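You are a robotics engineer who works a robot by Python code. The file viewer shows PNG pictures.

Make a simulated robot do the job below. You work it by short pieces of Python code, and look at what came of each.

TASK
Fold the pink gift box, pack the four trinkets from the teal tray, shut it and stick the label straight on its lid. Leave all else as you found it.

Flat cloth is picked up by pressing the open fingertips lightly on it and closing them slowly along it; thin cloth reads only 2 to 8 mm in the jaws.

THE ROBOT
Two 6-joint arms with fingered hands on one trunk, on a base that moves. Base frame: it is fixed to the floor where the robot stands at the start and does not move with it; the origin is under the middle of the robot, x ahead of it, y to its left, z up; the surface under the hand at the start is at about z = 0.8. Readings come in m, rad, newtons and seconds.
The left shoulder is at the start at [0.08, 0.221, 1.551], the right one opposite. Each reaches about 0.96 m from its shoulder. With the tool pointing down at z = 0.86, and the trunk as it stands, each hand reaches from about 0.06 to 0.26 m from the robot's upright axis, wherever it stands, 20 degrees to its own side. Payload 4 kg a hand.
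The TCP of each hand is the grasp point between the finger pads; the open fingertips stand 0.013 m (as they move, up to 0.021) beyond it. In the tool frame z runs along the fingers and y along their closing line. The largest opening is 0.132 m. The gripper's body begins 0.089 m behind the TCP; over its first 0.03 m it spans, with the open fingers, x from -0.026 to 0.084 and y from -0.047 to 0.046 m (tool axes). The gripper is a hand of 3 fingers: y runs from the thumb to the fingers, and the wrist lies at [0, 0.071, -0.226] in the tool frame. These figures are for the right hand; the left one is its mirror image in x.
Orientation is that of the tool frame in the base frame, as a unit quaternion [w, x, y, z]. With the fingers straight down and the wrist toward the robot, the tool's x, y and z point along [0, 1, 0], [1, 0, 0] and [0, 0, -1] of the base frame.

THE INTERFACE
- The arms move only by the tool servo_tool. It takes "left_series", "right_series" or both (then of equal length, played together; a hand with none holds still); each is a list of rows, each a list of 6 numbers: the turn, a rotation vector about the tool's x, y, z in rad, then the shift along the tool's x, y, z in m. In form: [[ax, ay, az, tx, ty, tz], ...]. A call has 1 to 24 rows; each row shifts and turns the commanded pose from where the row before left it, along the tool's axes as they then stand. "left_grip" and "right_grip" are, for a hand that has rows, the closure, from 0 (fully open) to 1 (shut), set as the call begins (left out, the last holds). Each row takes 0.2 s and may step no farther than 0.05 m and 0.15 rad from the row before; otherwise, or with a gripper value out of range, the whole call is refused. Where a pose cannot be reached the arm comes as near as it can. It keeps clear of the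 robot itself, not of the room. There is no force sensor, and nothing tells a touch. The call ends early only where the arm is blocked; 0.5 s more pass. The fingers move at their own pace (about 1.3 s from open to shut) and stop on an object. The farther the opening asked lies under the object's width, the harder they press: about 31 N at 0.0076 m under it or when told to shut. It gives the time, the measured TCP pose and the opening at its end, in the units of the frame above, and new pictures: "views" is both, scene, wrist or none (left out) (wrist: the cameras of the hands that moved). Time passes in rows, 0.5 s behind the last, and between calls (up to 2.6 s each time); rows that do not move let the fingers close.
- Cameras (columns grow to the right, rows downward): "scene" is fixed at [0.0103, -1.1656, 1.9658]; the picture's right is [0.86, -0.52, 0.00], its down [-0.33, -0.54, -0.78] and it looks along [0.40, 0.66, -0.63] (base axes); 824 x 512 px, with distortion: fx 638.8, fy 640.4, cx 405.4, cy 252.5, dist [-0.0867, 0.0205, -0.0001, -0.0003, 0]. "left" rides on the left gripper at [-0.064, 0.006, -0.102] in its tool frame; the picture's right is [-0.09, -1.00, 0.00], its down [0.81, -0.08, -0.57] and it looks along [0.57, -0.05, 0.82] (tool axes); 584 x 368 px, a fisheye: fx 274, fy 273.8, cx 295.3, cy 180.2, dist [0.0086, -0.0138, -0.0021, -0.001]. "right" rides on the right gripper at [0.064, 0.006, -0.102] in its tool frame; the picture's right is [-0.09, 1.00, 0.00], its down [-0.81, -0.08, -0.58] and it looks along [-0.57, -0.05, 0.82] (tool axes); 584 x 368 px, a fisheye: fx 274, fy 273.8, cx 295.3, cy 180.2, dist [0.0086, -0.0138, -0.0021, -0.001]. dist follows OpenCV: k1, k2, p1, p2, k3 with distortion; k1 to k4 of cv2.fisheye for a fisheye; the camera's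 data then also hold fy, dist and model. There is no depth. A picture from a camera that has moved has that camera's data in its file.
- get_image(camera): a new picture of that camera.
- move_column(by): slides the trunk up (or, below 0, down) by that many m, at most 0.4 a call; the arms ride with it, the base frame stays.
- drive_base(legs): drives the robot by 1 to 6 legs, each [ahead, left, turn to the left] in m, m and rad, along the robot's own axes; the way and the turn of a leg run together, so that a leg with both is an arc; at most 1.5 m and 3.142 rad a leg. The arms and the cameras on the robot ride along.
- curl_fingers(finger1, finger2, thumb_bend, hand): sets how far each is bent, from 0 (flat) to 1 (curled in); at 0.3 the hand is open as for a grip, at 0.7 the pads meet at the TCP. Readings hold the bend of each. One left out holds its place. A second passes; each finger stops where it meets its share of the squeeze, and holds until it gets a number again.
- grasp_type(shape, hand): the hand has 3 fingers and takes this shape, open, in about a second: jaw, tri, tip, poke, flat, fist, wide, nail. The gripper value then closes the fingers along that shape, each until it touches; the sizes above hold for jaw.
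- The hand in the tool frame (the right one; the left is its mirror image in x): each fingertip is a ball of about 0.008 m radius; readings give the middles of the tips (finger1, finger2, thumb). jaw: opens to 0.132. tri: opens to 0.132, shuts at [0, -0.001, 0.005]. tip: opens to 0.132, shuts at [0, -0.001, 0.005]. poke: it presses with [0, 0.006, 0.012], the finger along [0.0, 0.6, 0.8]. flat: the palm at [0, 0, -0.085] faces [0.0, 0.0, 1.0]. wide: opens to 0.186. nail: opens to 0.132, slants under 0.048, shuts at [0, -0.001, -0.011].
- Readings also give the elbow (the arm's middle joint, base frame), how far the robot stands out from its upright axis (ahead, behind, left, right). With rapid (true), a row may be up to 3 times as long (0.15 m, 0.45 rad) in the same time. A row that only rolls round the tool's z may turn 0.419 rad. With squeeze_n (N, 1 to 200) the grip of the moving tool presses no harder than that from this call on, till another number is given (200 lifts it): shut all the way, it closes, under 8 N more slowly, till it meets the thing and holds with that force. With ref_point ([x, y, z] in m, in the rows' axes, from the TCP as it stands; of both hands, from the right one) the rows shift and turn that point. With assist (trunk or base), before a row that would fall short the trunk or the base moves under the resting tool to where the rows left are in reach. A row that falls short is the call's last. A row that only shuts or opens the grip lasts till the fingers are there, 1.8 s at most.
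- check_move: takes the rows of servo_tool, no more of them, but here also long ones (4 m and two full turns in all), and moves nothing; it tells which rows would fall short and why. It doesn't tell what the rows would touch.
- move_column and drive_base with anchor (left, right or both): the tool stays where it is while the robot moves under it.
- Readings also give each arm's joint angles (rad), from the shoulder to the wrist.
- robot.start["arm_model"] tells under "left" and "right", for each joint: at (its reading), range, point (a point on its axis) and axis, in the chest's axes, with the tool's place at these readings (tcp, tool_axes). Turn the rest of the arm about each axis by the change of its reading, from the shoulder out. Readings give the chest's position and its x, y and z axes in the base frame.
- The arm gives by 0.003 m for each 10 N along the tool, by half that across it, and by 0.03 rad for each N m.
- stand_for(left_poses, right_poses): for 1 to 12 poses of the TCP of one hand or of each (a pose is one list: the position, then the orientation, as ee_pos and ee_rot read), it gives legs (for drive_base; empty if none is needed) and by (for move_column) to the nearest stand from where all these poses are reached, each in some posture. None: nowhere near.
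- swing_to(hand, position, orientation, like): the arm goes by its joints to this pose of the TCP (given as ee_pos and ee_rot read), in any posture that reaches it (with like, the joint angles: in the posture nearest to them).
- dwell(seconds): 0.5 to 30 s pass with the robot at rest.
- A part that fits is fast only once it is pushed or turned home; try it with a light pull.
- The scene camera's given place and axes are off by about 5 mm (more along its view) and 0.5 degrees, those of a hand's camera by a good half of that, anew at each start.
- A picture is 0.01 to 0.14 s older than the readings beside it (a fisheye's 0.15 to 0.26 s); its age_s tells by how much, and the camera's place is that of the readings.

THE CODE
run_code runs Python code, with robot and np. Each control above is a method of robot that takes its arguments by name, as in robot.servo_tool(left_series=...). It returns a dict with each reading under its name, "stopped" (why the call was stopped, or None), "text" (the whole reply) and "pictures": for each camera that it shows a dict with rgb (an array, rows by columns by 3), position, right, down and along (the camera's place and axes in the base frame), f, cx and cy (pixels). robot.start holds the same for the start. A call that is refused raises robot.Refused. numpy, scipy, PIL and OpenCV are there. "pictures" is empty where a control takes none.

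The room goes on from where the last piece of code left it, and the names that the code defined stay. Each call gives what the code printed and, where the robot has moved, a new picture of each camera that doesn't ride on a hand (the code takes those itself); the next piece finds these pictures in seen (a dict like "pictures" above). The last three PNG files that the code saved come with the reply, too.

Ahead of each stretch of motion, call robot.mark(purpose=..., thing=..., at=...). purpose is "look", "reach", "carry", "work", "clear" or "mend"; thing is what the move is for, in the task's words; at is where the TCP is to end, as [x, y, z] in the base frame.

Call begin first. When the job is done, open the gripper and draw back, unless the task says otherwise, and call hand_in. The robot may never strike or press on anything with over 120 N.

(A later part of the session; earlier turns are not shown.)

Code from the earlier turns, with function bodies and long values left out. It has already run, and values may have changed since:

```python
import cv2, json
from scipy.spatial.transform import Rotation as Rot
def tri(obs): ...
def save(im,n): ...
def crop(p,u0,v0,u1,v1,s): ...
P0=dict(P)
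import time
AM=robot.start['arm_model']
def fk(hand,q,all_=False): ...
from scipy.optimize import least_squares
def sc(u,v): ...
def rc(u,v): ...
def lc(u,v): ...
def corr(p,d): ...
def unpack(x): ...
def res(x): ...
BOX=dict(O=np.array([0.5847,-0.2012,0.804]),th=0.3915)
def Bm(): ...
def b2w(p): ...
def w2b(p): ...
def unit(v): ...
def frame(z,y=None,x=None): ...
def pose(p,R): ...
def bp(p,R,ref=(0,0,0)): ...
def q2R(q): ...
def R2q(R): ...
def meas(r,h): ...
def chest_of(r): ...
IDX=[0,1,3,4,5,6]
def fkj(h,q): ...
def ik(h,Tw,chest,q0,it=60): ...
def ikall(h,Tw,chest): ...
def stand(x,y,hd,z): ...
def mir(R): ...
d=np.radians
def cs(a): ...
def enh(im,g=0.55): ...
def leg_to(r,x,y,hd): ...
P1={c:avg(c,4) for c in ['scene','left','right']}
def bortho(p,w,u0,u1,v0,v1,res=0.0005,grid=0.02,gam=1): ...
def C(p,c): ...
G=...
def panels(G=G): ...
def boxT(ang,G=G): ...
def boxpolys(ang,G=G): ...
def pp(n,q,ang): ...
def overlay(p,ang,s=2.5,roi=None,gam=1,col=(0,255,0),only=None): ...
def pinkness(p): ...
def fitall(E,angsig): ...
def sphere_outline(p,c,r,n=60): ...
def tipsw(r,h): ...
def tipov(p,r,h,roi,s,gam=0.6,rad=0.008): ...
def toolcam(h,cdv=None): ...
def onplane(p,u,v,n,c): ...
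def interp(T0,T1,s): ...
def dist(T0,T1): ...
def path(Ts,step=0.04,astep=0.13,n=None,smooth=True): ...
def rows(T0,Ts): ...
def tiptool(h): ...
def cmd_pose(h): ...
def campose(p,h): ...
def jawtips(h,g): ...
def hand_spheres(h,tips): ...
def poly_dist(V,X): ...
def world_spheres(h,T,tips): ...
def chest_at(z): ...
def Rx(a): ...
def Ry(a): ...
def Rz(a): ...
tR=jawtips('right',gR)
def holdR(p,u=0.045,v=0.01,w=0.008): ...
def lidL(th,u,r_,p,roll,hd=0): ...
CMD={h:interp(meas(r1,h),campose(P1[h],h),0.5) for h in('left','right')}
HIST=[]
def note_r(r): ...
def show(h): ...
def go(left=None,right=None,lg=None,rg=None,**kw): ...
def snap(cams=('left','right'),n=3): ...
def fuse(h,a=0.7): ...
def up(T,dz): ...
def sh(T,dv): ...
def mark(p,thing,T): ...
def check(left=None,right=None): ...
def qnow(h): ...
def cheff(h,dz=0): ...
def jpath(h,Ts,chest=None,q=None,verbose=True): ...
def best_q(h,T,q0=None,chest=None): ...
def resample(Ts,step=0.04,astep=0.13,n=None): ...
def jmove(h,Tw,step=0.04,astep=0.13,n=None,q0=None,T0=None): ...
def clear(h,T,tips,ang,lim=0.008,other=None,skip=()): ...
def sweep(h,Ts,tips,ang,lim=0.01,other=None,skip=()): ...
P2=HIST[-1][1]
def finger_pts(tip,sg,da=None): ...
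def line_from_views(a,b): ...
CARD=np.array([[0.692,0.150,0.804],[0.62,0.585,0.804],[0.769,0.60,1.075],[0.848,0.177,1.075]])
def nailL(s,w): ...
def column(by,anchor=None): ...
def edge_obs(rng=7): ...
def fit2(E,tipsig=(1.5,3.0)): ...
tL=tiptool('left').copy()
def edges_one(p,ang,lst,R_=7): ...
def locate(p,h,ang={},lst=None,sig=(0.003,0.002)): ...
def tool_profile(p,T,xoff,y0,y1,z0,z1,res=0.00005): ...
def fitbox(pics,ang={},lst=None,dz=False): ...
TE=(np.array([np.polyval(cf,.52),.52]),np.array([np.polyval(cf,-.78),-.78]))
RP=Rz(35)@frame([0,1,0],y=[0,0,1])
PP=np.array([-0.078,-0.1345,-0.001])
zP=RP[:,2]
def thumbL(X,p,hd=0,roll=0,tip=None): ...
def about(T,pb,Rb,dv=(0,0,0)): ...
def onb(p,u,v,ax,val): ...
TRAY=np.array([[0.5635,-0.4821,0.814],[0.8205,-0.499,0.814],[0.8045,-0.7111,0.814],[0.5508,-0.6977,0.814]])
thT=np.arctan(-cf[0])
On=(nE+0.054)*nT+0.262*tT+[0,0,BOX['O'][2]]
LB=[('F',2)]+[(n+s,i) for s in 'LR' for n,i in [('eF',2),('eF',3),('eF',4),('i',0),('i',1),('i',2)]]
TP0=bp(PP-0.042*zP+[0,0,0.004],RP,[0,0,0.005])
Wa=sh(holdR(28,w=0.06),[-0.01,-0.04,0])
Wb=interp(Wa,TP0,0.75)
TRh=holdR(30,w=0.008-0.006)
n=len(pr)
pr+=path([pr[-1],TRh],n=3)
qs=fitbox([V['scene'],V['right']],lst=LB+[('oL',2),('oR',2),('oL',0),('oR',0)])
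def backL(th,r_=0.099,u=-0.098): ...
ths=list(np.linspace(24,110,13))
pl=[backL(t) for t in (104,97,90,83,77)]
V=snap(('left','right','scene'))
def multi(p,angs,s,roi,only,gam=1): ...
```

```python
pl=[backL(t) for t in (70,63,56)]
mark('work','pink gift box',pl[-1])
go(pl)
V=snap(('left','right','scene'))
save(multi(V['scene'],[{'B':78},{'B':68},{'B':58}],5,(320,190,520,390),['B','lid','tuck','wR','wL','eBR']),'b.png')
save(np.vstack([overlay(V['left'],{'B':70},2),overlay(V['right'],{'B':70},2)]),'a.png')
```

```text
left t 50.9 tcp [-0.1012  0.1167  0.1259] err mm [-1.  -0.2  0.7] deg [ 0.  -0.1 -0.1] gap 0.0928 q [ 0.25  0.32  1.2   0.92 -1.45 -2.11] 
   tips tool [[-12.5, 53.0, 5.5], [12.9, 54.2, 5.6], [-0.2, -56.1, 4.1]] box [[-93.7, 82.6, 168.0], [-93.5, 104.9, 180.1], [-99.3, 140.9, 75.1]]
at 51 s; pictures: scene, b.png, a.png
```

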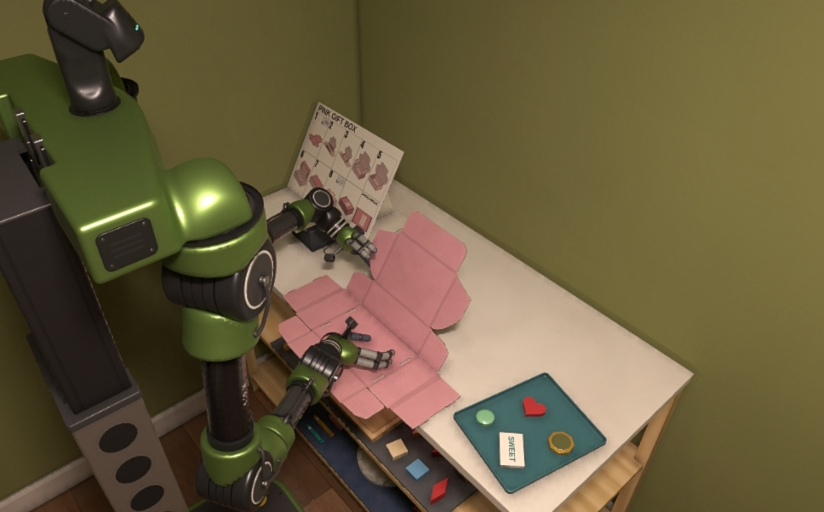

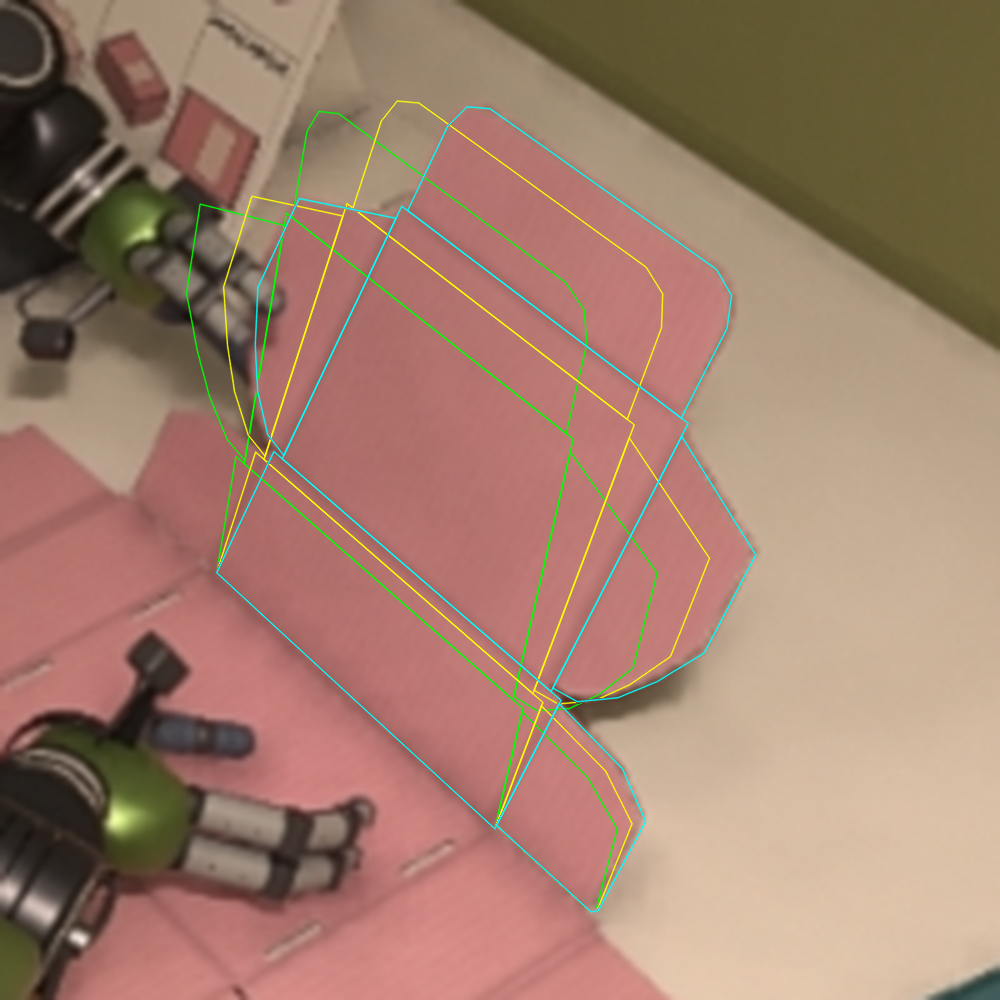

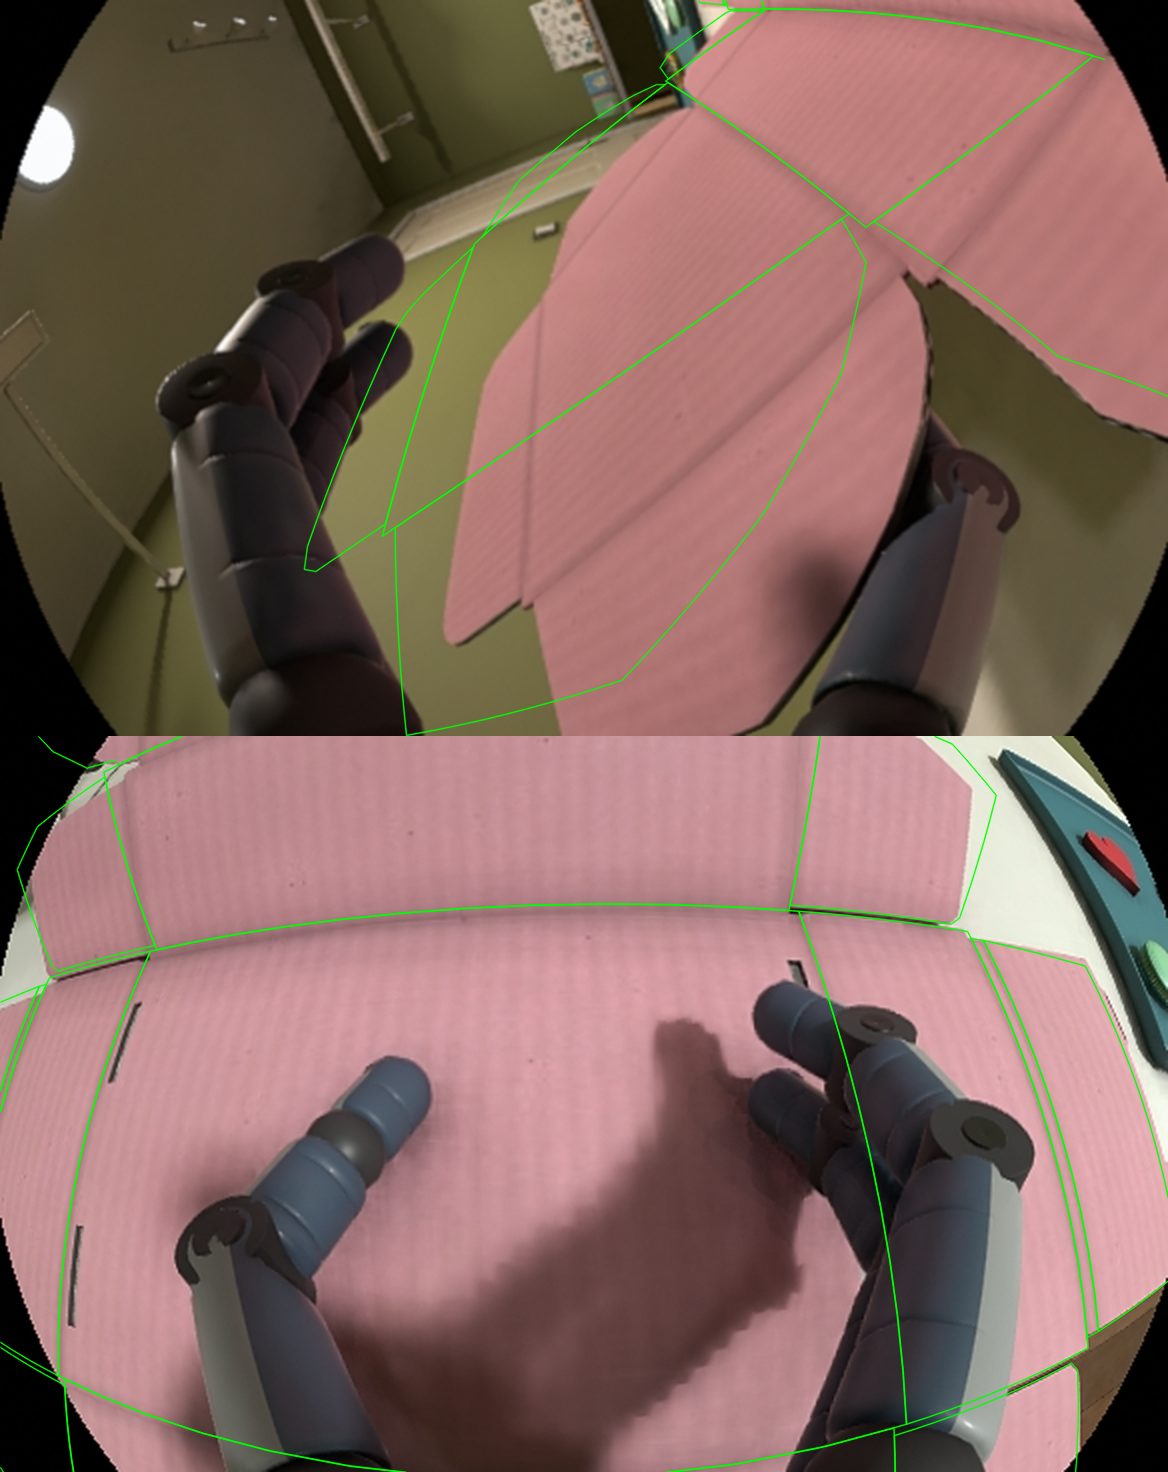

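```python
pl=[backL(t) for t in (49,42,35)]
mark('work','pink gift box',pl[-1])
go(pl)
V=snap(('left','right','scene'))
save(multi(V['scene'],[{'B':56},{'B':46},{'B':36}],5,(320,190,520,390),['B','lid','tuck','wR','wL','eBR']),'b.png')
save(np.vstack([crop(V['left'],0,0,584,368,2),overlay(V['right'],{'B':45},2)]),'a.png')
```

```text
left t 52.1 tcp [-0.0969  0.1526  0.1005] err mm [-0.9  1.4 -0.8] deg [ 0.2 -0.1 -0.2] gap 0.09 q [ 0.21  0.47  0.97  0.79 -1.46 -1.99] 
   tips tool [[-12.5, 53.0, 5.5], [12.9, 54.2, 5.6], [0.2, -55.2, 3.6]] box [[-85.2, 128.2, 148.0], [-84.9, 152.6, 155.2], [-99.8, 165.8, 46.8]]
at 52 s; pictures: scene, b.png, a.png
```

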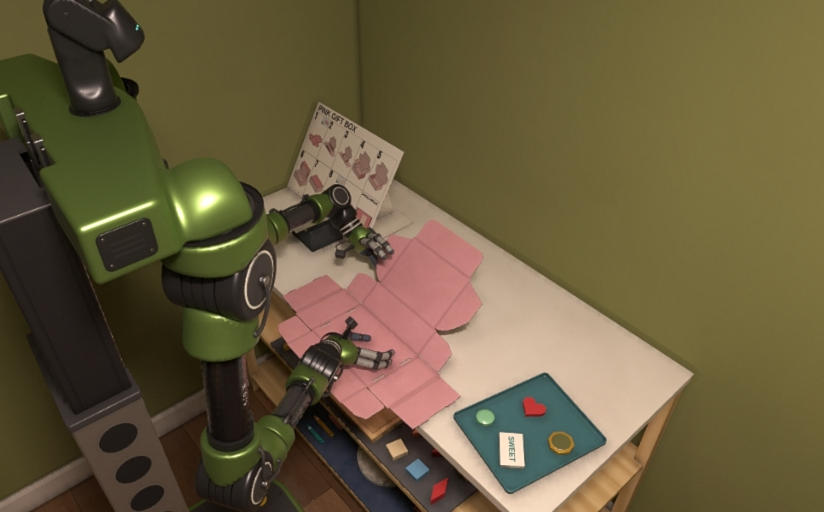

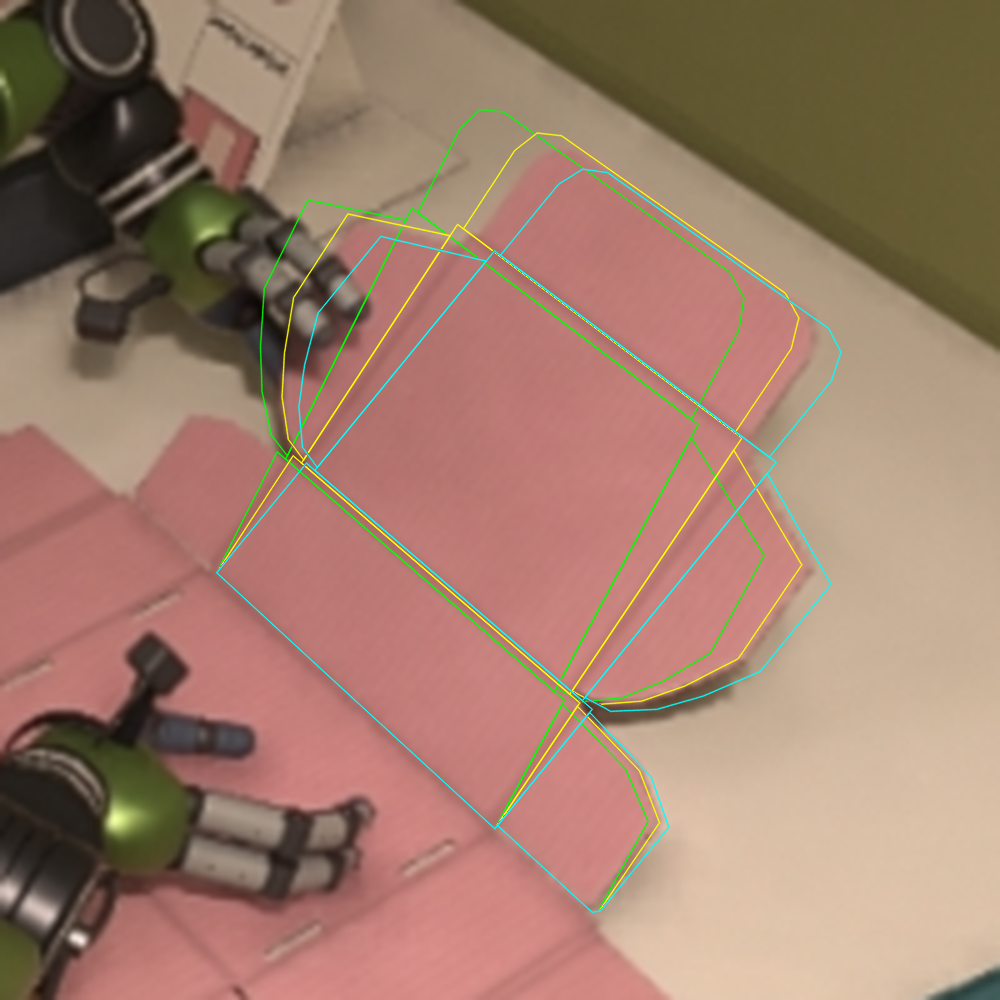

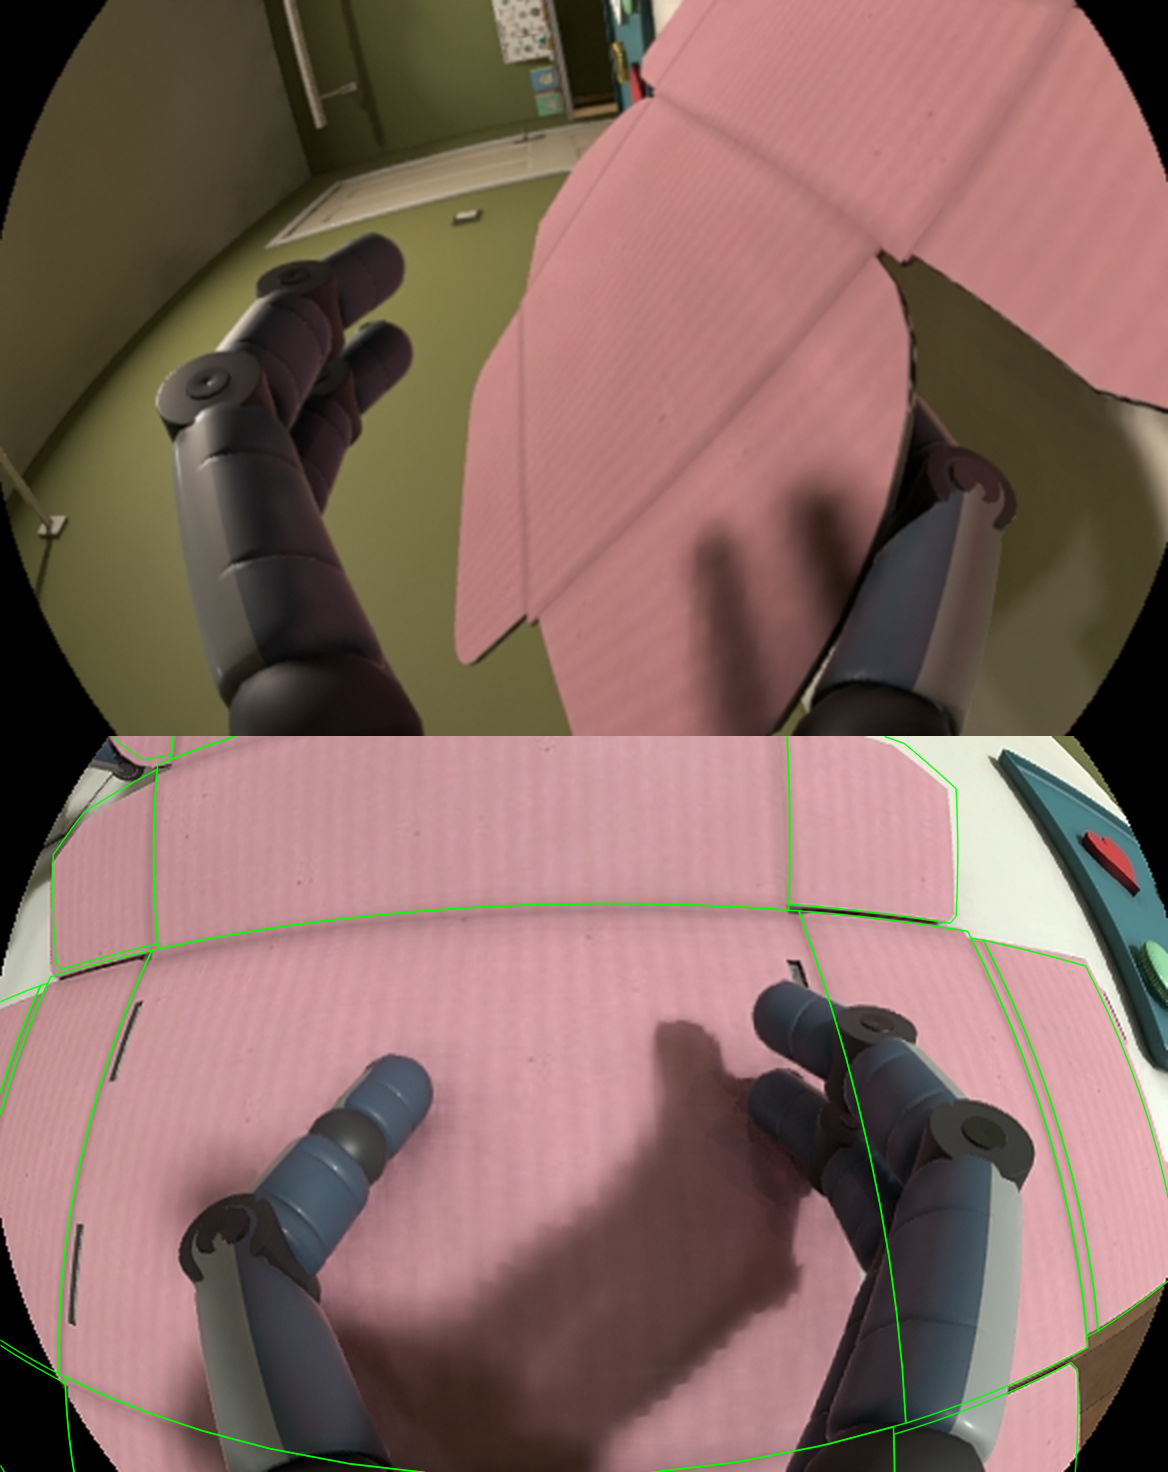

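```python
L0c=C(P0['left'],'left');L1c=C(P1['left'],'left');R2c=C(P2['right'],'right');S4=C([h for h in HIST if 'scene' in h[1]][-4][1]['scene'],'scene')
save(np.hstack([enh(crop(L0c,290,140,400,240,8),0.6),enh(crop(L1c,255,205,355,305,8),0.6)]),'a.png')
save(np.hstack([enh(crop(S4,275,190,355,260,11),0.6),enh(crop(R2c,0,110,85,195,9.06)[:770],0.6)]),'b.png')
```

```text
at 52 s; pictures: a.png, b.png
```

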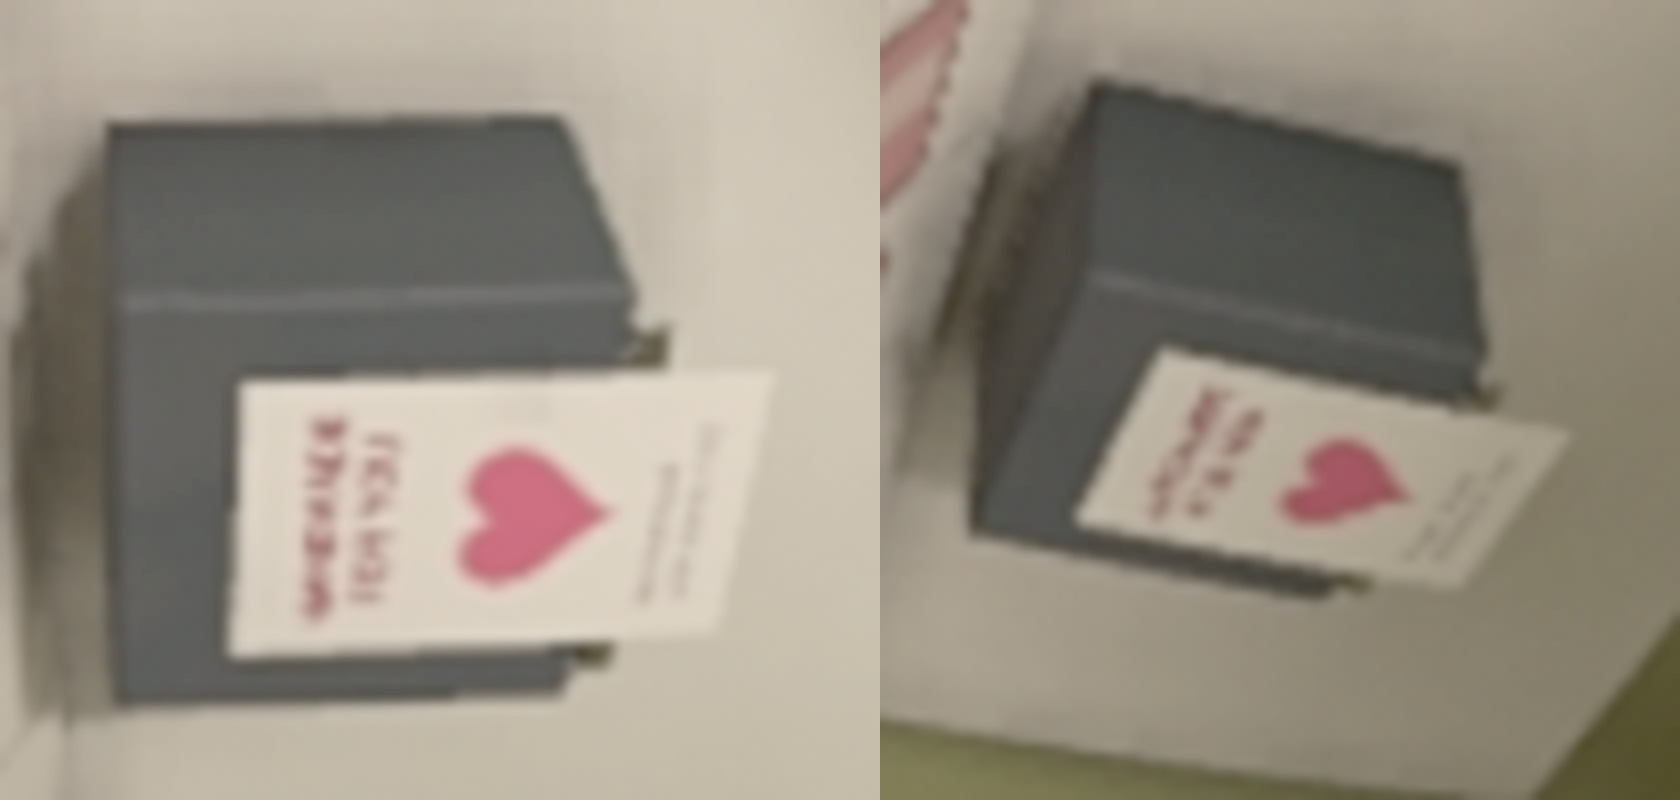

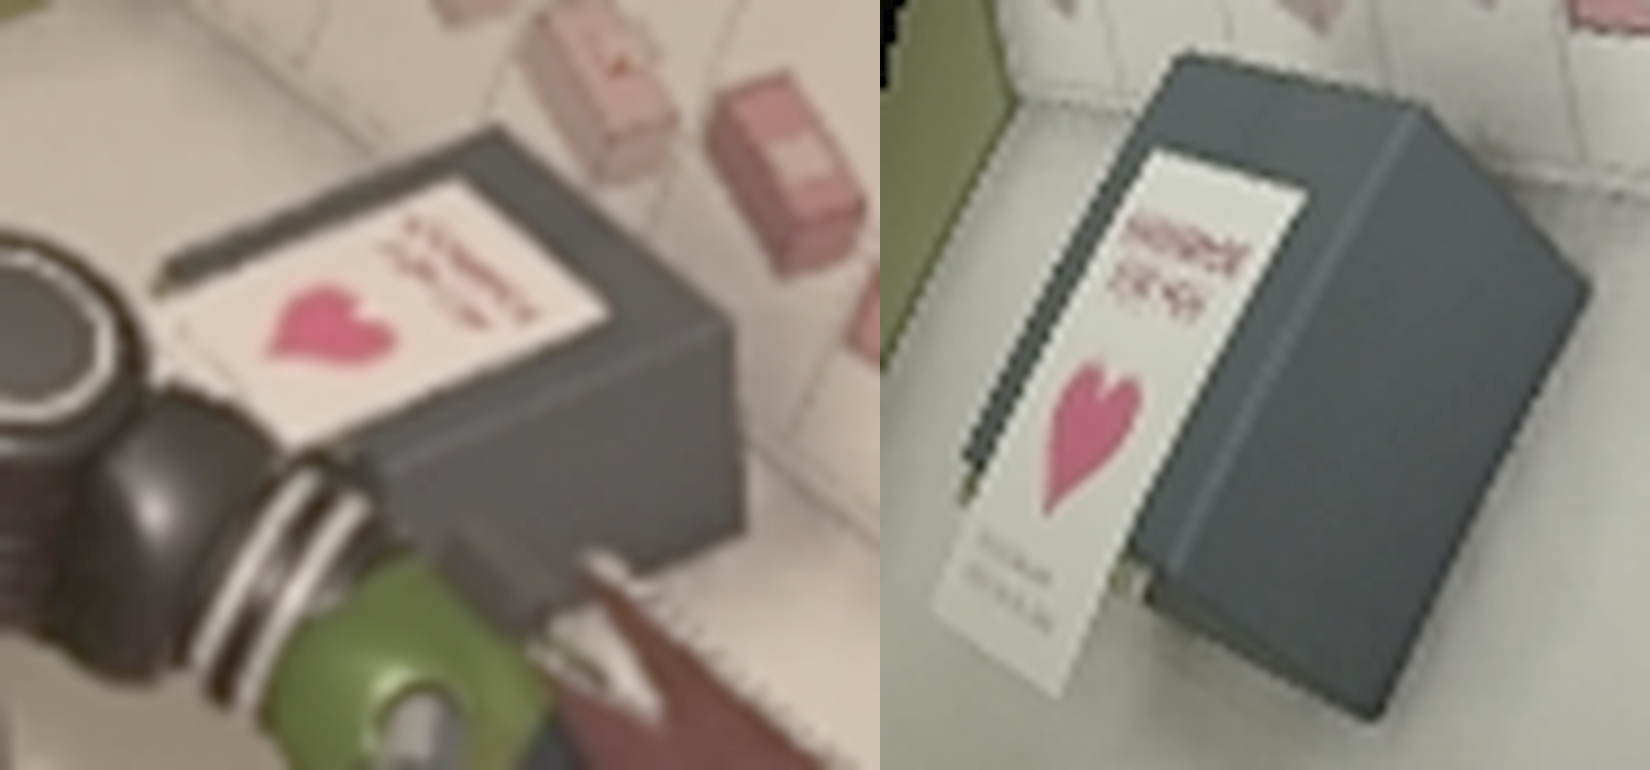

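```python
a0=lambda u,v:(L0c,290+u/8-.5,140+v/8-.5);a1=lambda u,v:(L1c,255+(u-880)/8-.5,205+v/8-.5)
s4=lambda u,v:(S4,275+u/11-.5,190+v/11-.5);r2=lambda u,v:(R2c,(u-880)/9.06-.5,110+v/9.06-.5)
LB_={}
for nm,ob in dict(lab_BR=[a0(241,382),a1(1163,346),s4(611,315),r2(1309,187)],lab_BL=[a0(228,659),a1(1075,522),s4(455,175),r2(1154,150)],lab_FR=[a0(778,368),a1(1574,430),r2(1058,698)],lab_FL=[a0(716,634),a1(1462,590),r2(930,606)],
  top_BR=[a0(115,300),a1(1095,270),s4(732,322),r2(1420,104)],top_BL=[a0(113,708),a1(970,533),s4(497,122),r2(1183,50)],top_FR=[a0(637,297),a1(1487,355),r2(1172,572)],top_FL=[a0(562,695),a1(1328,603),r2(962,462)],
  lip_R=[a0(670,322),a1(1503,385),r2(1112,590)],lip_L=[a0(608,670),a1(1368,592),r2(958,502)],bot_BR=[a0(107,121),a1(1093,78),s4(748,533),r2(1594,288)],bot_FR=[a0(560,114),a1(1460,162),r2(1379,724)]).items():
    X,e=tri(ob);LB_[nm]=X;print(nm,X,w2b(X),np.round(max(e),4))
DISP=[np.array([LB_['top_BR'],LB_['top_BL'],LB_['lab_FL']+[0,.02,0],LB_['lab_FR']-[0,.02,0]]),np.array([LB_['top_BR'],LB_['top_FR'],LB_['bot_FR'],LB_['bot_BR']])]
_clear=clear
def clear(h,T,tips,ang,lim=0.008,other=None,skip=()):
    out=_clear(h,T,tips,ang,lim,other,skip)
    if 'disp' not in skip:
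        nm,c,rad=world_spheres(h,T,tips)
        for Dp in DISP:
            dd=poly_dist(Dp,c)-rad
            for i in np.where(dd<lim)[0]: out['disp:'+nm[i]]=min(out.get('disp:'+nm[i],999),round(dd[i]*1000))
    return out
print('card',w2b(CARD),'edge',w2b([np.r_[t,0.8] for t in TE]),'tray',w2b(TRAY))
gF=0.6;tF=jawtips('left',gF)
def frontL(ph,r_=0.056,u=-0.05):
    p=np.interp(ph,[0,45,90,130,170],[3,10,25,42,58])
    R=Rz(-12)@frame([0,np.cos(d(p)),-np.sin(d(p))],y=[-1,0,0]);n=Rx(-ph)@np.array([0,0,1.])
    k=np.argmax([(R@t)@n for t in tF]);off=(R@(tF[k]-[0,0,0.005]))@n
    X=np.array([u,-G['b'],-0.001])+Rx(-ph)@np.array([0,-r_,-0.0095-off])
    return bp(X,R,[0,0,0.005])
TRv=holdR(82,u=0.062,v=0.04,w=0.003)
phs=list(np.linspace(0,168,15));pf=[frontL(t) for t in phs]
for q,m,el in ikall('left',pf[0],cheff('left')): print(q[IDX].round(2),end=' ');jpath('left',pf,q=q)
print(sweep('left',pf,tF,[{'F':t,'B':42} for t in phs],0.01,('right',TRv,tR)))
print(sweep('right',[TRv]*15,tR,[{'F':t,'B':42} for t in phs],0.02,skip=('base','table')))
jpath('right',path([CMD['right'],TRv]))
```

```text
lab_BR [0.6276 0.2346 0.8786] [-0.4016  0.1723  0.0727] 0.0035
lab_BL [0.6188 0.3125 0.8791] [-0.4801  0.1731  0.0732] 0.0032
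lab_FR [0.5144 0.2207 0.8794] [-0.4017  0.0582  0.0735] 0.0035
lab_FL [0.5067 0.2949 0.8812] [-0.4763  0.0597  0.0752] 0.0029
top_BR [0.6543 0.2173 0.8771] [-0.3812  0.1966  0.0711] 0.0033
top_BL [0.6421 0.3334 0.8768] [-0.498   0.1988  0.0708] 0.0034
top_FR [0.5491 0.2073 0.8758] [-0.3841  0.091   0.0699] 0.0035
top_FL [0.5364 0.3206 0.8774] [-0.4982  0.0923  0.0715] 0.004
lip_R [0.5414 0.2108 0.8822] [-0.3886  0.0838  0.0762] 0.0069
lip_L [0.5286 0.3103 0.8784] [-0.4889  0.0833  0.0725] 0.0036
bot_BR [0.6551 0.2185 0.8058] [-0.3823  0.1976 -0.0001] 0.003
bot_FR [0.5501 0.2062 0.8052] [-0.3829  0.0919 -0.0008] 0.0042
card [[-0.3098  0.2259 -0.0019]
 [-0.7503  0.2077 -0.0019]
 [-0.747   0.3574  0.2691]
 [-0.3175  0.384   0.2691]] edge [[-0.7203 -0.0795 -0.0059]
 [ 0.5951 -0.0351 -0.0059]] tray [[ 0.3018  0.0209  0.0081]
 [ 0.3501  0.2739  0.0081]
 [ 0.5586  0.232   0.0081]
 [ 0.5142 -0.0181  0.0081]]
[-0.5  -0.54  1.33 -0.6   0.83  2.02] left n 15 bad [(7, 0.273), (8, 0.548), (9, 0.81), (10, 1.014), (11, 1.162), (12, 1.273), (13, 1.363), (14, 1.439)] margin 0.00 maxstep 0.30 end [-0.39 -0.51  2.06 -2.41  1.01  3.  ] elbow [-0.25 -0.54  0.25]
[-0.5  -0.54  1.33  2.55 -0.83 -1.13] left n 15 bad [] margin 0.32 maxstep 0.30 end [-0.2  -0.31  1.96  0.77 -1.22  1.22] elbow [-0.21 -0.47  0.23]
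{'F:f1_1': (-1, 0), 'F:f1_2': (0, 0), 'F:f1_tip': (1, 8), 'eFL:f1_1': (5, 0), 'eFL:f1_2': (9, 0), 'F:f2_tip': (1, 11), 'F:f2_2': (5, 11), 'F:th_tip': (9, 14)}
{'B:f1_2': (15, 0), 'B:f1_tip': (12, 0), 'eBR:f1_2': (16, 0), 'eBR:f1_tip': (15, 0), 'oR:f1_2': (7, 0), 'oR:f1_tip': (5, 0), 'oR:f2_2': (4, 0), 'oR:f2_tip': (4, 0)}
right n 8 bad [] margin 0.61 maxstep 0.16 end [-0.27  0.09  1.62  0.62 -1.4   1.78] elbow [ 0.22 -0.32  0.23]
at 52 s; pictures: none, as the robot has not moved
```

```python
from scipy.sparse import lil_matrix
_K={}
for h in('left','right'):
    m=AM[h];L_=[]
    for i in IDX:
        a=unit(m['axis'][i]);Km=np.array([[0,-a[2],a[1]],[a[2],0,-a[0]],[-a[1],a[0],0]]);L_.append((Km,Km@Km,np.array(m['point'][i]),m['at'][i]))
    _K[h]=(L_,fk(h,m['at']))
def ffk(h,q6):
    R=np.eye(3);t=np.zeros(3);el=None
    for j,(Km,K2,p,a0_) in enumerate(_K[h][0]):
        if j==2: el=R@p+t
        a=q6[j]-a0_;Rj=np.eye(3)+np.sin(a)*Km+(1-np.cos(a))*K2;t=t+R@(p-Rj@p);R=R@Rj
    return pose(t,R)@_K[h][1],el
def q7(q6): q=np.zeros(7);q[IDX]=q6;return q
class Obst:
    def __init__(s,polys):
        s.names=list(polys);mx=max(len(v) for v in polys.values());A=[];Bq=[];N=[]
        for v in polys.values():
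            v=np.array(v);n=unit(np.cross(v[1]-v[0],v[2]-v[1]));a=list(v)+[v[-1]]*(mx-len(v));b_=list(np.roll(v,-1,0))+[v[0]]*(mx-len(v));A.append(a);Bq.append(b_);N.append(n)
        s.A=np.array(A);s.E=np.array(Bq)-s.A;s.N=np.array(N);s.In=np.cross(s.N[:,None],s.E);s.EE=(s.E**2).sum(-1)
    def dist(s,X):
        D=X[:,None,None]-s.A[None];t=np.clip((D*s.E).sum(-1)/s.EE,0,1)
        de=np.sqrt(((D-t[...,None]*s.E)**2).sum(-1).min(-1));ins=((D*s.In).sum(-1)>=0).all(-1)
        return np.where(ins,np.abs((D[:,:,0]*s.N).sum(-1)),de)
def scene_polys(ang,skip=()):
    Pq={n:v for n,v in boxpolys(ang).items() if n not in skip and n not in('sL','sR')}
    Pq.update(card=w2b(CARD),tray=w2b(TRAY+[0,0,0.016]),disp=w2b(DISP[0]),disp2=w2b(DISP[1]));return Pq
def optimise(h,steps,Tinit,q0=None,fix0=True,wsm=0.02,wori=0.0,margin=0.008,iters=40,chest=None):
    """steps: dicts with tips, ang, goals [(tool point, box point, weight)], touch (sphere prefixes allowed to touch), other, optional R, dirs"""
    ch=cheff(h) if chest is None else chest;Wb_=np.linalg.inv(pose(BOX['O'],Bm()))@ch;rg=np.array(AM[h]['range'])[IDX];q=qnow(h) if q0 is None else q0;qs=q[IDX].copy();X0=[]
    for T in Tinit: q=ik(h,T,ch,q)[0];X0.append(q[IDX])
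    e=w2b([np.r_[t,0.8] for t in TE]);ec=np.polyfit(e[:,0],e[:,1],1);pre=[]
    for s in steps:
        nm,c,rad=hand_spheres(h,s['tips']);ob=Obst(scene_polys(s['ang'],s.get('skip',())))
        mg=np.full((len(nm),len(ob.names)),margin)
        for j,o in enumerate(ob.names):
            if o in('card','disp','disp2','tray'): mg[:,j]=0.025
        for (pf_,pn_),val in s.get('touch',{}).items():
            for i,n in enumerate(nm):
                for j,o in enumerate(ob.names):
                    if n.startswith(pf_) and o.startswith(pn_): mg[i,j]=val
        oc=None
        if s.get('other') is not None: _,c2,r2=world_spheres(*s['other']);oc=(w2b(c2),r2)
        pre.append((c,rad,ob,mg,oc,np.array([s.get('tabletip',0.006) if n[:2] in('f1','f2','th') else 0.012 for n in nm])))
    def rk(k,q6):
        s=steps[k];c,rad,ob,mg,oc,tm=pre[k];T,el=ffk(h,q6);T=Wb_@T;R=T[:3,:3];cb=c@R.T+T[:3,3];out=[]
        for tp,bpnt,wt in s.get('goals',[]): out.append((R@np.asarray(tp)+T[:3,3]-bpnt)*wt)
        if 'R' in s: out.append(Rot.from_matrix(R@s['R'].T).as_rotvec()*s.get('wR',wori))
        if 'fn' in s: out.append(np.atleast_1d(s['fn'](T)))
        out.append(np.maximum(0,mg-(ob.dist(cb)-rad[:,None])).max(1)*0.5)
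        dep=cb[:,1]-np.polyval(ec,cb[:,0]);hz=cb[:,2]+0.003
        out.append(np.maximum(0,tm-(np.where(dep>0,hz,np.hypot(dep,np.maximum(hz,0)))-rad))*0.5)
        if oc is not None: out.append(np.maximum(0,0.015-((np.linalg.norm(cb[:,None]-oc[0][None],axis=2)-oc[1]).min(1)-rad))*0.5)
        out.append(np.maximum(0,0.18-np.minimum(q6-rg[:,0],rg[:,1]-q6))*0.1);out.append([max(0,0.62-q6[2])*0.1,max(0,0.25-abs(q6[4]))*0.05])
        return np.concatenate(out)
    n=len(steps);wq=np.array([1.5,1.5,1.2,.6,.8,.6])*wsm
    def sm(Q):
        Qa=np.vstack([qs,Q]) if fix0 else Q
        return np.r_[(np.diff(Qa,axis=0)*wq*0.5).ravel(),(np.diff(Qa,2,axis=0)*wq).ravel()]
    S0=sm(np.zeros((n,6)));JS=np.stack([sm(np.eye(6*n)[i].reshape(n,6))-S0 for i in range(6*n)],1)
    def f(x): Q=x.reshape(n,6);return np.concatenate([rk(k,Q[k]) for k in range(n)]+[sm(Q)])
    def jac(x):
        Q=x.reshape(n,6);bl_=[]
        for k in range(n):
            r0=rk(k,Q[k]);J=np.zeros((len(r0),6*n))
            for j in range(6): J[:,6*k+j]=(rk(k,Q[k]+1e-4*np.eye(6)[j])-r0)/1e-4
            bl_.append(J)
        return np.vstack(bl_+[JS])
    so=least_squares(f,np.array(X0).ravel(),jac,max_nfev=iters);Q=so.x.reshape(n,6)
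    Ts=[ch@ffk(h,q6)[0] for q6 in Q]
    ge=max([np.linalg.norm((w2b(T[:3,:3]@np.asarray(g[0])+T[:3,3])-g[1])*(np.asarray(g[2])>0)) for T,s in zip(Ts,steps) for g in s.get('goals',[])[:1]] or [0])
    print('cost %.5f'%so.cost,'goal err %.4f'%ge,'q end',Q[-1].round(2),'margin %.2f'%np.minimum(Q-rg[:,0],rg[:,1]-Q).min(),'max turn %.2f'%max([dist(a,b_)[1] for a,b_ in zip(Ts,Ts[1:])] or [0]))
    return Ts,Q
def report(h,Ts,steps,lim=0.006):
    return sweep(h,Ts,[s['tips'] for s in steps],[s['ang'] for s in steps],lim,[s.get('other') for s in steps])
import matplotlib;matplotlib.use('Agg');import matplotlib.pyplot as plt
def draw(states,name='d.png',lim=((-0.42,0.42),(-0.3,0.3),(-0.05,0.35))):
    fig,ax=plt.subplots(len(states),3,figsize=(16,3.9*len(states)),squeeze=False)
    for row,(ang,hands) in zip(ax,states):
        for a,(i,j) in zip(row,((0,1),(0,2),(1,2))):
            for n,v in scene_polys(ang).items(): a.fill(v[:,i],v[:,j],alpha=.3,fc='pink' if n not in('card','tray','disp','disp2') else 'gray',ec='r' if n not in('card','tray','disp','disp2') else 'k',lw=.8)
            for h,T,tp in hands:
                nm,c,rad=world_spheres(h,T,tp)
                for n,cc,rr in zip(nm,w2b(c),rad): a.add_patch(plt.Circle((cc[i],cc[j]),rr,alpha=.3,color={'th':'b','f1':'c','f2':'teal','ca':'k'}.get(n[:2],'g'),lw=0))
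            a.set_xlim(lim[i]);a.set_ylim(lim[j]);a.set_aspect(1);a.grid(alpha=.2)
    plt.tight_layout();plt.savefig(name,dpi=100);plt.close()
```

```text
Traceback (most recent call last):
  File "code51", line 77, in <module>
    import matplotlib;matplotlib.use('Agg');import matplotlib.pyplot as plt
    ^^^^^^^^^^^^^^^^^
ModuleNotFoundError: No module named 'matplotlib'
at 52 s; pictures: none, as the robot has not moved
```

```python
def draw(states,name='d.png',lim=((-0.42,0.42),(-0.28,0.26),(-0.05,0.36)),sc_=720):
    rows_=[]
    for ang,hands in states:
        ims=[];Hh=int(max(lim[1][1]-lim[1][0],lim[2][1]-lim[2][0])*sc_)
        for i,j in((0,1),(0,2),(1,2)):
            im=np.full((Hh,int((lim[i][1]-lim[i][0])*sc_),3),255,np.uint8)
            px=lambda X:np.stack([(X[...,i]-lim[i][0])*sc_,Hh-(X[...,j]-lim[j][0])*sc_],-1)
            for h,T,tp in hands:
                nm,c,rad=world_spheres(h,T,tp);ov=im.copy()
                for n,cc,rr in zip(nm,px(w2b(c)),rad): cv2.circle(ov,tuple(int(a) for a in cc),int(rr*sc_),{'th':(40,40,255),'f1':(0,190,200),'f2':(0,120,120),'ca':(0,0,0),'kn':(120,120,120)}.get(n[:2],(60,170,60)),-1,cv2.LINE_AA)
                im=cv2.addWeighted(im,.45,ov,.55,0)
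            for n,v in scene_polys(ang).items(): cv2.polylines(im,[(px(v)*8).astype(np.int32)],True,(230,30,90) if n not in('card','tray','disp','disp2') else (130,130,130),1,cv2.LINE_AA,3)
            cv2.rectangle(im,(0,0),(im.shape[1]-1,Hh-1),(0,0,0),1);ims.append(im)
        rows_.append(np.hstack(ims))
    save(np.vstack(rows_),name)
tO=jawtips('left',0)
gS=0.72;tS=jawtips('right',gS)
TRs=about(holdR(42,u=0.238,v=0.02,w=0.002),[0.238,0.02,0],Rz(22))
print(clear('right',TRs,tS,{'B':165},0.03,skip=('iR','oR','sR','table')),[sweep('right',[TRs],tS,{'B':b_},0.02,skip=('iR','oR','sR','table')) for b_ in(120,135,150)])
ths=list(np.linspace(44,164,16));steps=[];Ti=[]
for t in ths:
    r_=np.interp(t,[44,90],[0.099,0.092]);X=np.array([-0.098,G['b'],-0.001])+Rx(t)@np.array([0,r_,-0.0095])
    steps.append(dict(tips=tO,ang={'B':t},goals=[(tO[2],X,2)],touch={('th_tip','lid'):0,('th_2','lid'):0,('th','wL'):-0.001,('th','B'):0.001,('th','eBL'):0.002}))
    Ti.append(thumbL(X,np.interp(t,[44,90,130,164],[5,5,20,35]),0,0,tO[2]))
    Rr_=Rz(np.interp(t,[44,90,120],[0,-15,-45]))@Ry(np.interp(t,[44,90,130,164],[5,3,20,35]))@Rx(np.interp(t,[44,90,120],[18,55,75]))@frame([1,0,0],y=[0,0,1])
    Ti[-1]=bp(X,Rr_,tO[2])
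t0=time.time();Ts,Q=optimise('left',steps,Ti,fix0=False);print(time.time()-t0,Q[0].round(2),qnow('left')[IDX]);print(report('left',Ts,steps))
draw([({'B':ths[k]},[('left',Ts[k],tO),('right',TRs,tS)]) for k in(0,8,11,15)])
```

```text
{'eBR:th_2': 20, 'eBR:th_tip': 21, 'wR:th_0': 28, 'wR:th_1': 25, 'tray:f1_1': 30, 'tray:f2_1': 14, 'tray:f2_2': 15} [{'tray:f2_1': (14, 0), 'tray:f2_2': (15, 0)}, {'tray:f2_1': (14, 0), 'tray:f2_2': (15, 0)}, {'tray:f2_1': (14, 0), 'tray:f2_2': (15, 0)}]
cost 0.00006 goal err 0.0008 q end [ 0.33  0.23  1.15  1.01 -1.81 -2.82] margin 0.18 max turn 0.21
4.225082159042358 [ 0.24  0.16  1.38  1.05 -1.16 -2.82] [ 0.206  0.469  0.967  0.791 -1.459 -1.988]
{'lid:th_2': (-4, 0), 'lid:th_tip': (1, 6), 'wL:th_1': (-10, 1), 'wL:th_2': (-8, 0), 'wL:th_tip': (4, 13), 'wL:th_0': (5, 2)}
at 52 s; pictures: d.png
```

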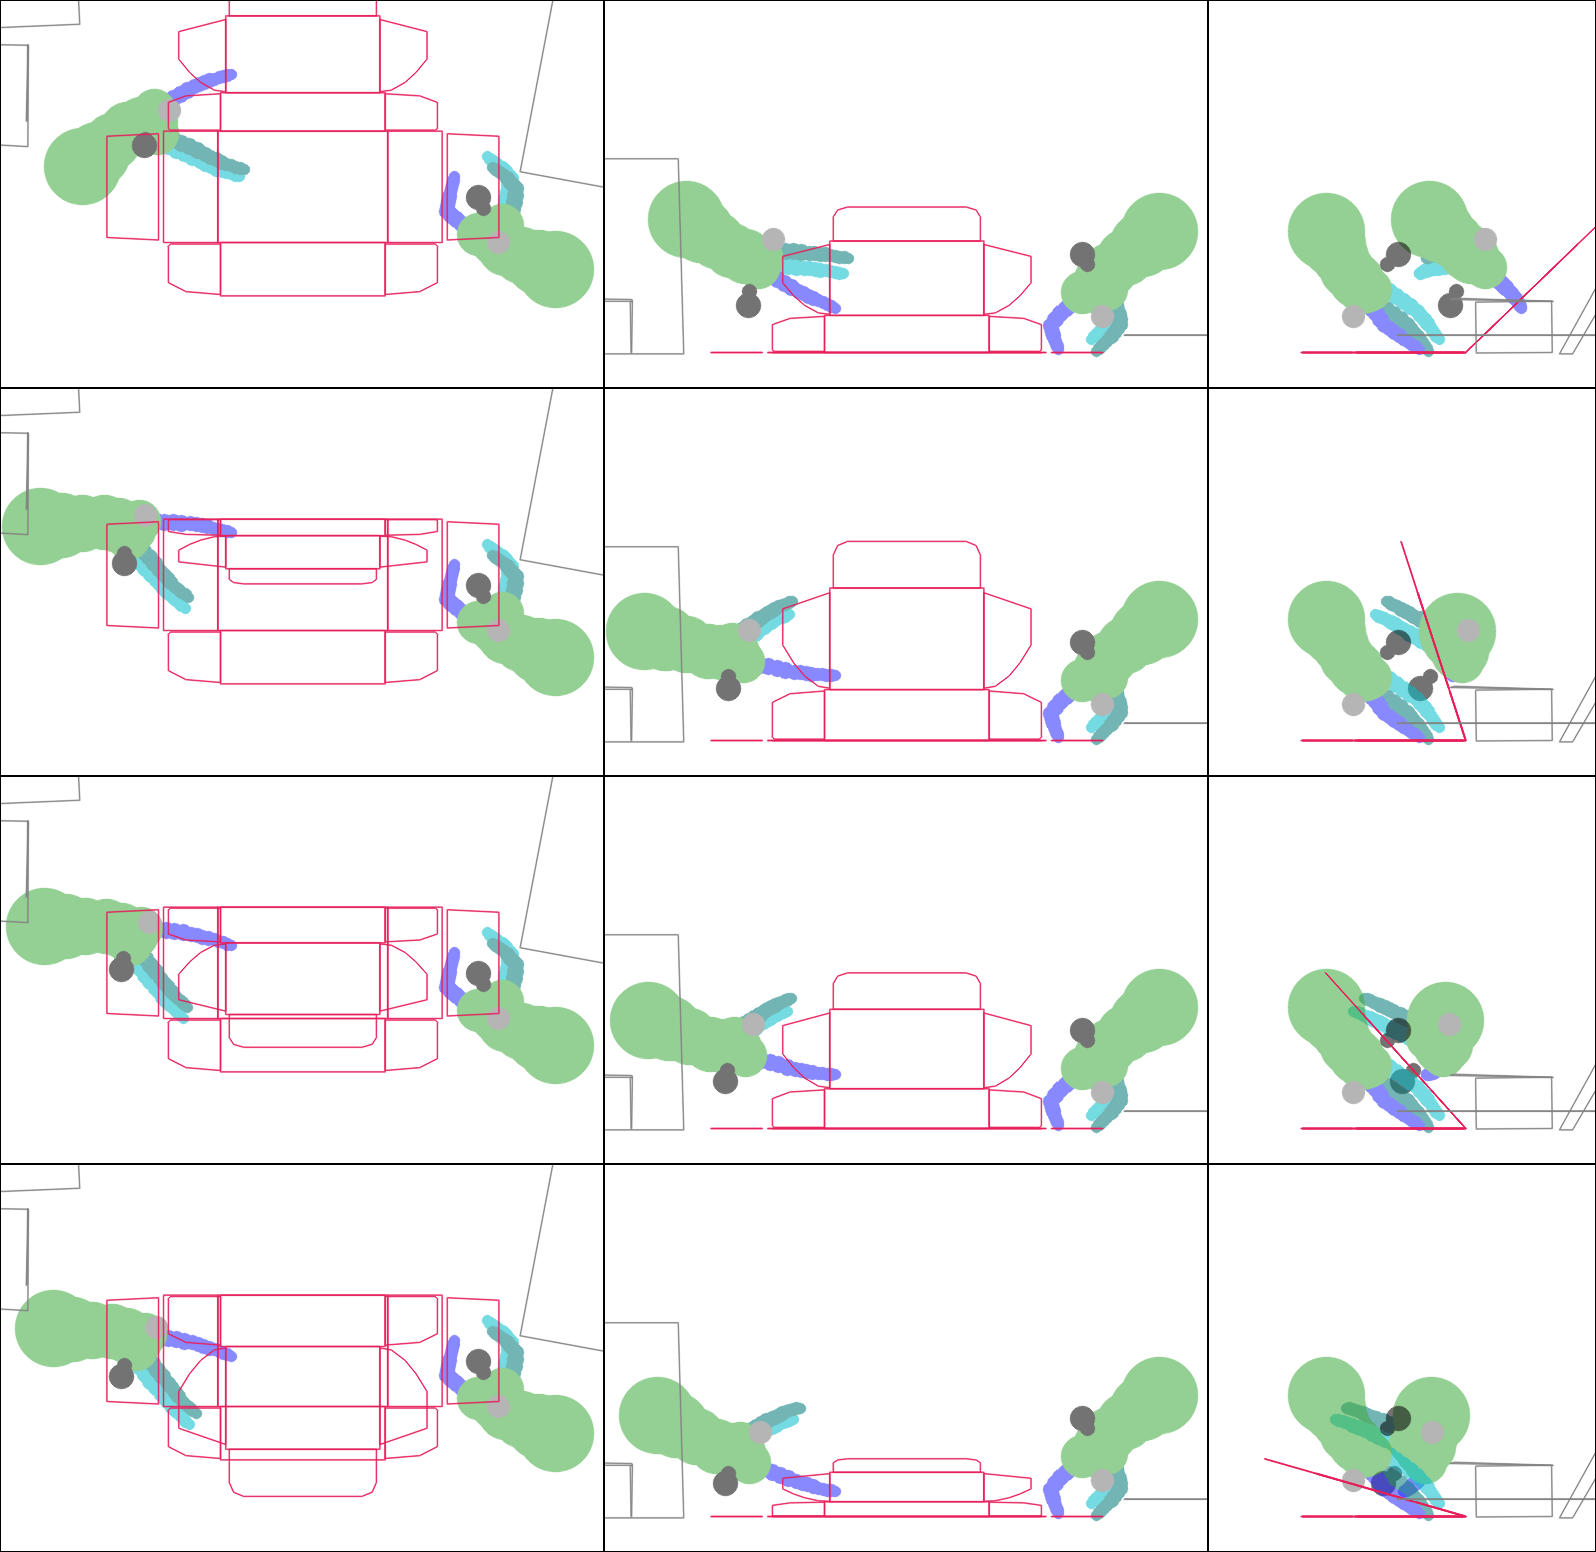

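```python
thp=np.array(finger_pts(tO[2],-1))
def behind(t):
    n=Rx(t)@np.array([0,0,1.]);o=np.array([0,G['b'],-0.001])
    return lambda T:np.maximum(0,((thp[1:3]@T[:3,:3].T+T[:3,3]-o)@n)+[0.009,0.0095])*1.0
ths=[38,44,52,60,68,76,84,92,100,106,112,118,123,128,133,138,143,149,155,161,166];steps=[];Ti=[]
for t in ths:
    r_=np.interp(t,[44,90,130],[0.100,0.094,0.097]);X=np.array([-0.099,G['b'],-0.001])+Rx(t)@np.array([0,r_,-0.0095])
    steps.append(dict(tips=tO,ang={'B':max(t,42)},goals=[(tO[2],X,2)],fn=behind(t),touch={('f','wL'):0.02,('f','lid'):0.02,('f','tuck'):0.02,('th_tip','lid'):0,('th_2','lid'):0,('th','wL'):-0.001,('th','B'):0.001,('th','eBL'):0.002}))
    Rr_=Rz(np.interp(t,[44,90,120],[-10,-25,-38]))@Ry(np.interp(t,[44,90,130,164],[-3,-5,0,10]))@Rx(np.interp(t,[40,90,120],[18,40,45]))@frame([1,0,0],y=[0,0,1])
    Ti.append(bp(X,Rr_,tO[2]))
Ts,Q=optimise('left',steps,Ti,fix0=True);print(Q[0].round(2),qnow('left')[IDX],dist(CMD['left'],Ts[0]));print(report('left',Ts,steps,0.015))
fine=[];fa=[]
for k in range(len(Ts)-1):
    for s in(0,.25,.5,.75): fine.append(interp(Ts[k],Ts[k+1],s));fa.append({'B':max(42,ths[k]*(1-s)+ths[k+1]*s)})
print({k:v for k,v in sweep('left',fine,tO,fa,0.02).items() if ':th' not in k})
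draw([({'B':ths[k]},[('left',Ts[k],tO),('right',TRs,tS)]) for k in(2,8,13,20)])
```

```text
cost 0.00013 goal err 0.0019 q end [ 0.37  0.17  1.19  1.02 -1.8  -2.37] margin 0.17 max turn 0.21
[ 0.28  0.54  0.72  1.09 -1.47 -2.36] [ 0.206  0.469  0.967  0.791 -1.459 -1.988] (np.float64(0.03098635326808724), 0.328325260798606)
{'lid:th_2': (0, 17), 'lid:th_tip': (1, 7), 'wL:th_0': (3, 1), 'wL:th_1': (-3, 1), 'wL:th_2': (0, 19), 'wL:th_tip': (3, 12), 'B:th_2': (13, 7), 'B:th_tip': (13, 7), 'wL:f2_1': (13, 11), 'wL:f1_1': (14, 12)}
{'wL:f2_1': (12, 42), 'wL:f2_2': (15, 43), 'wL:f1_1': (12, 49), 'wL:f1_2': (15, 49)}
at 52 s; pictures: d.png
```

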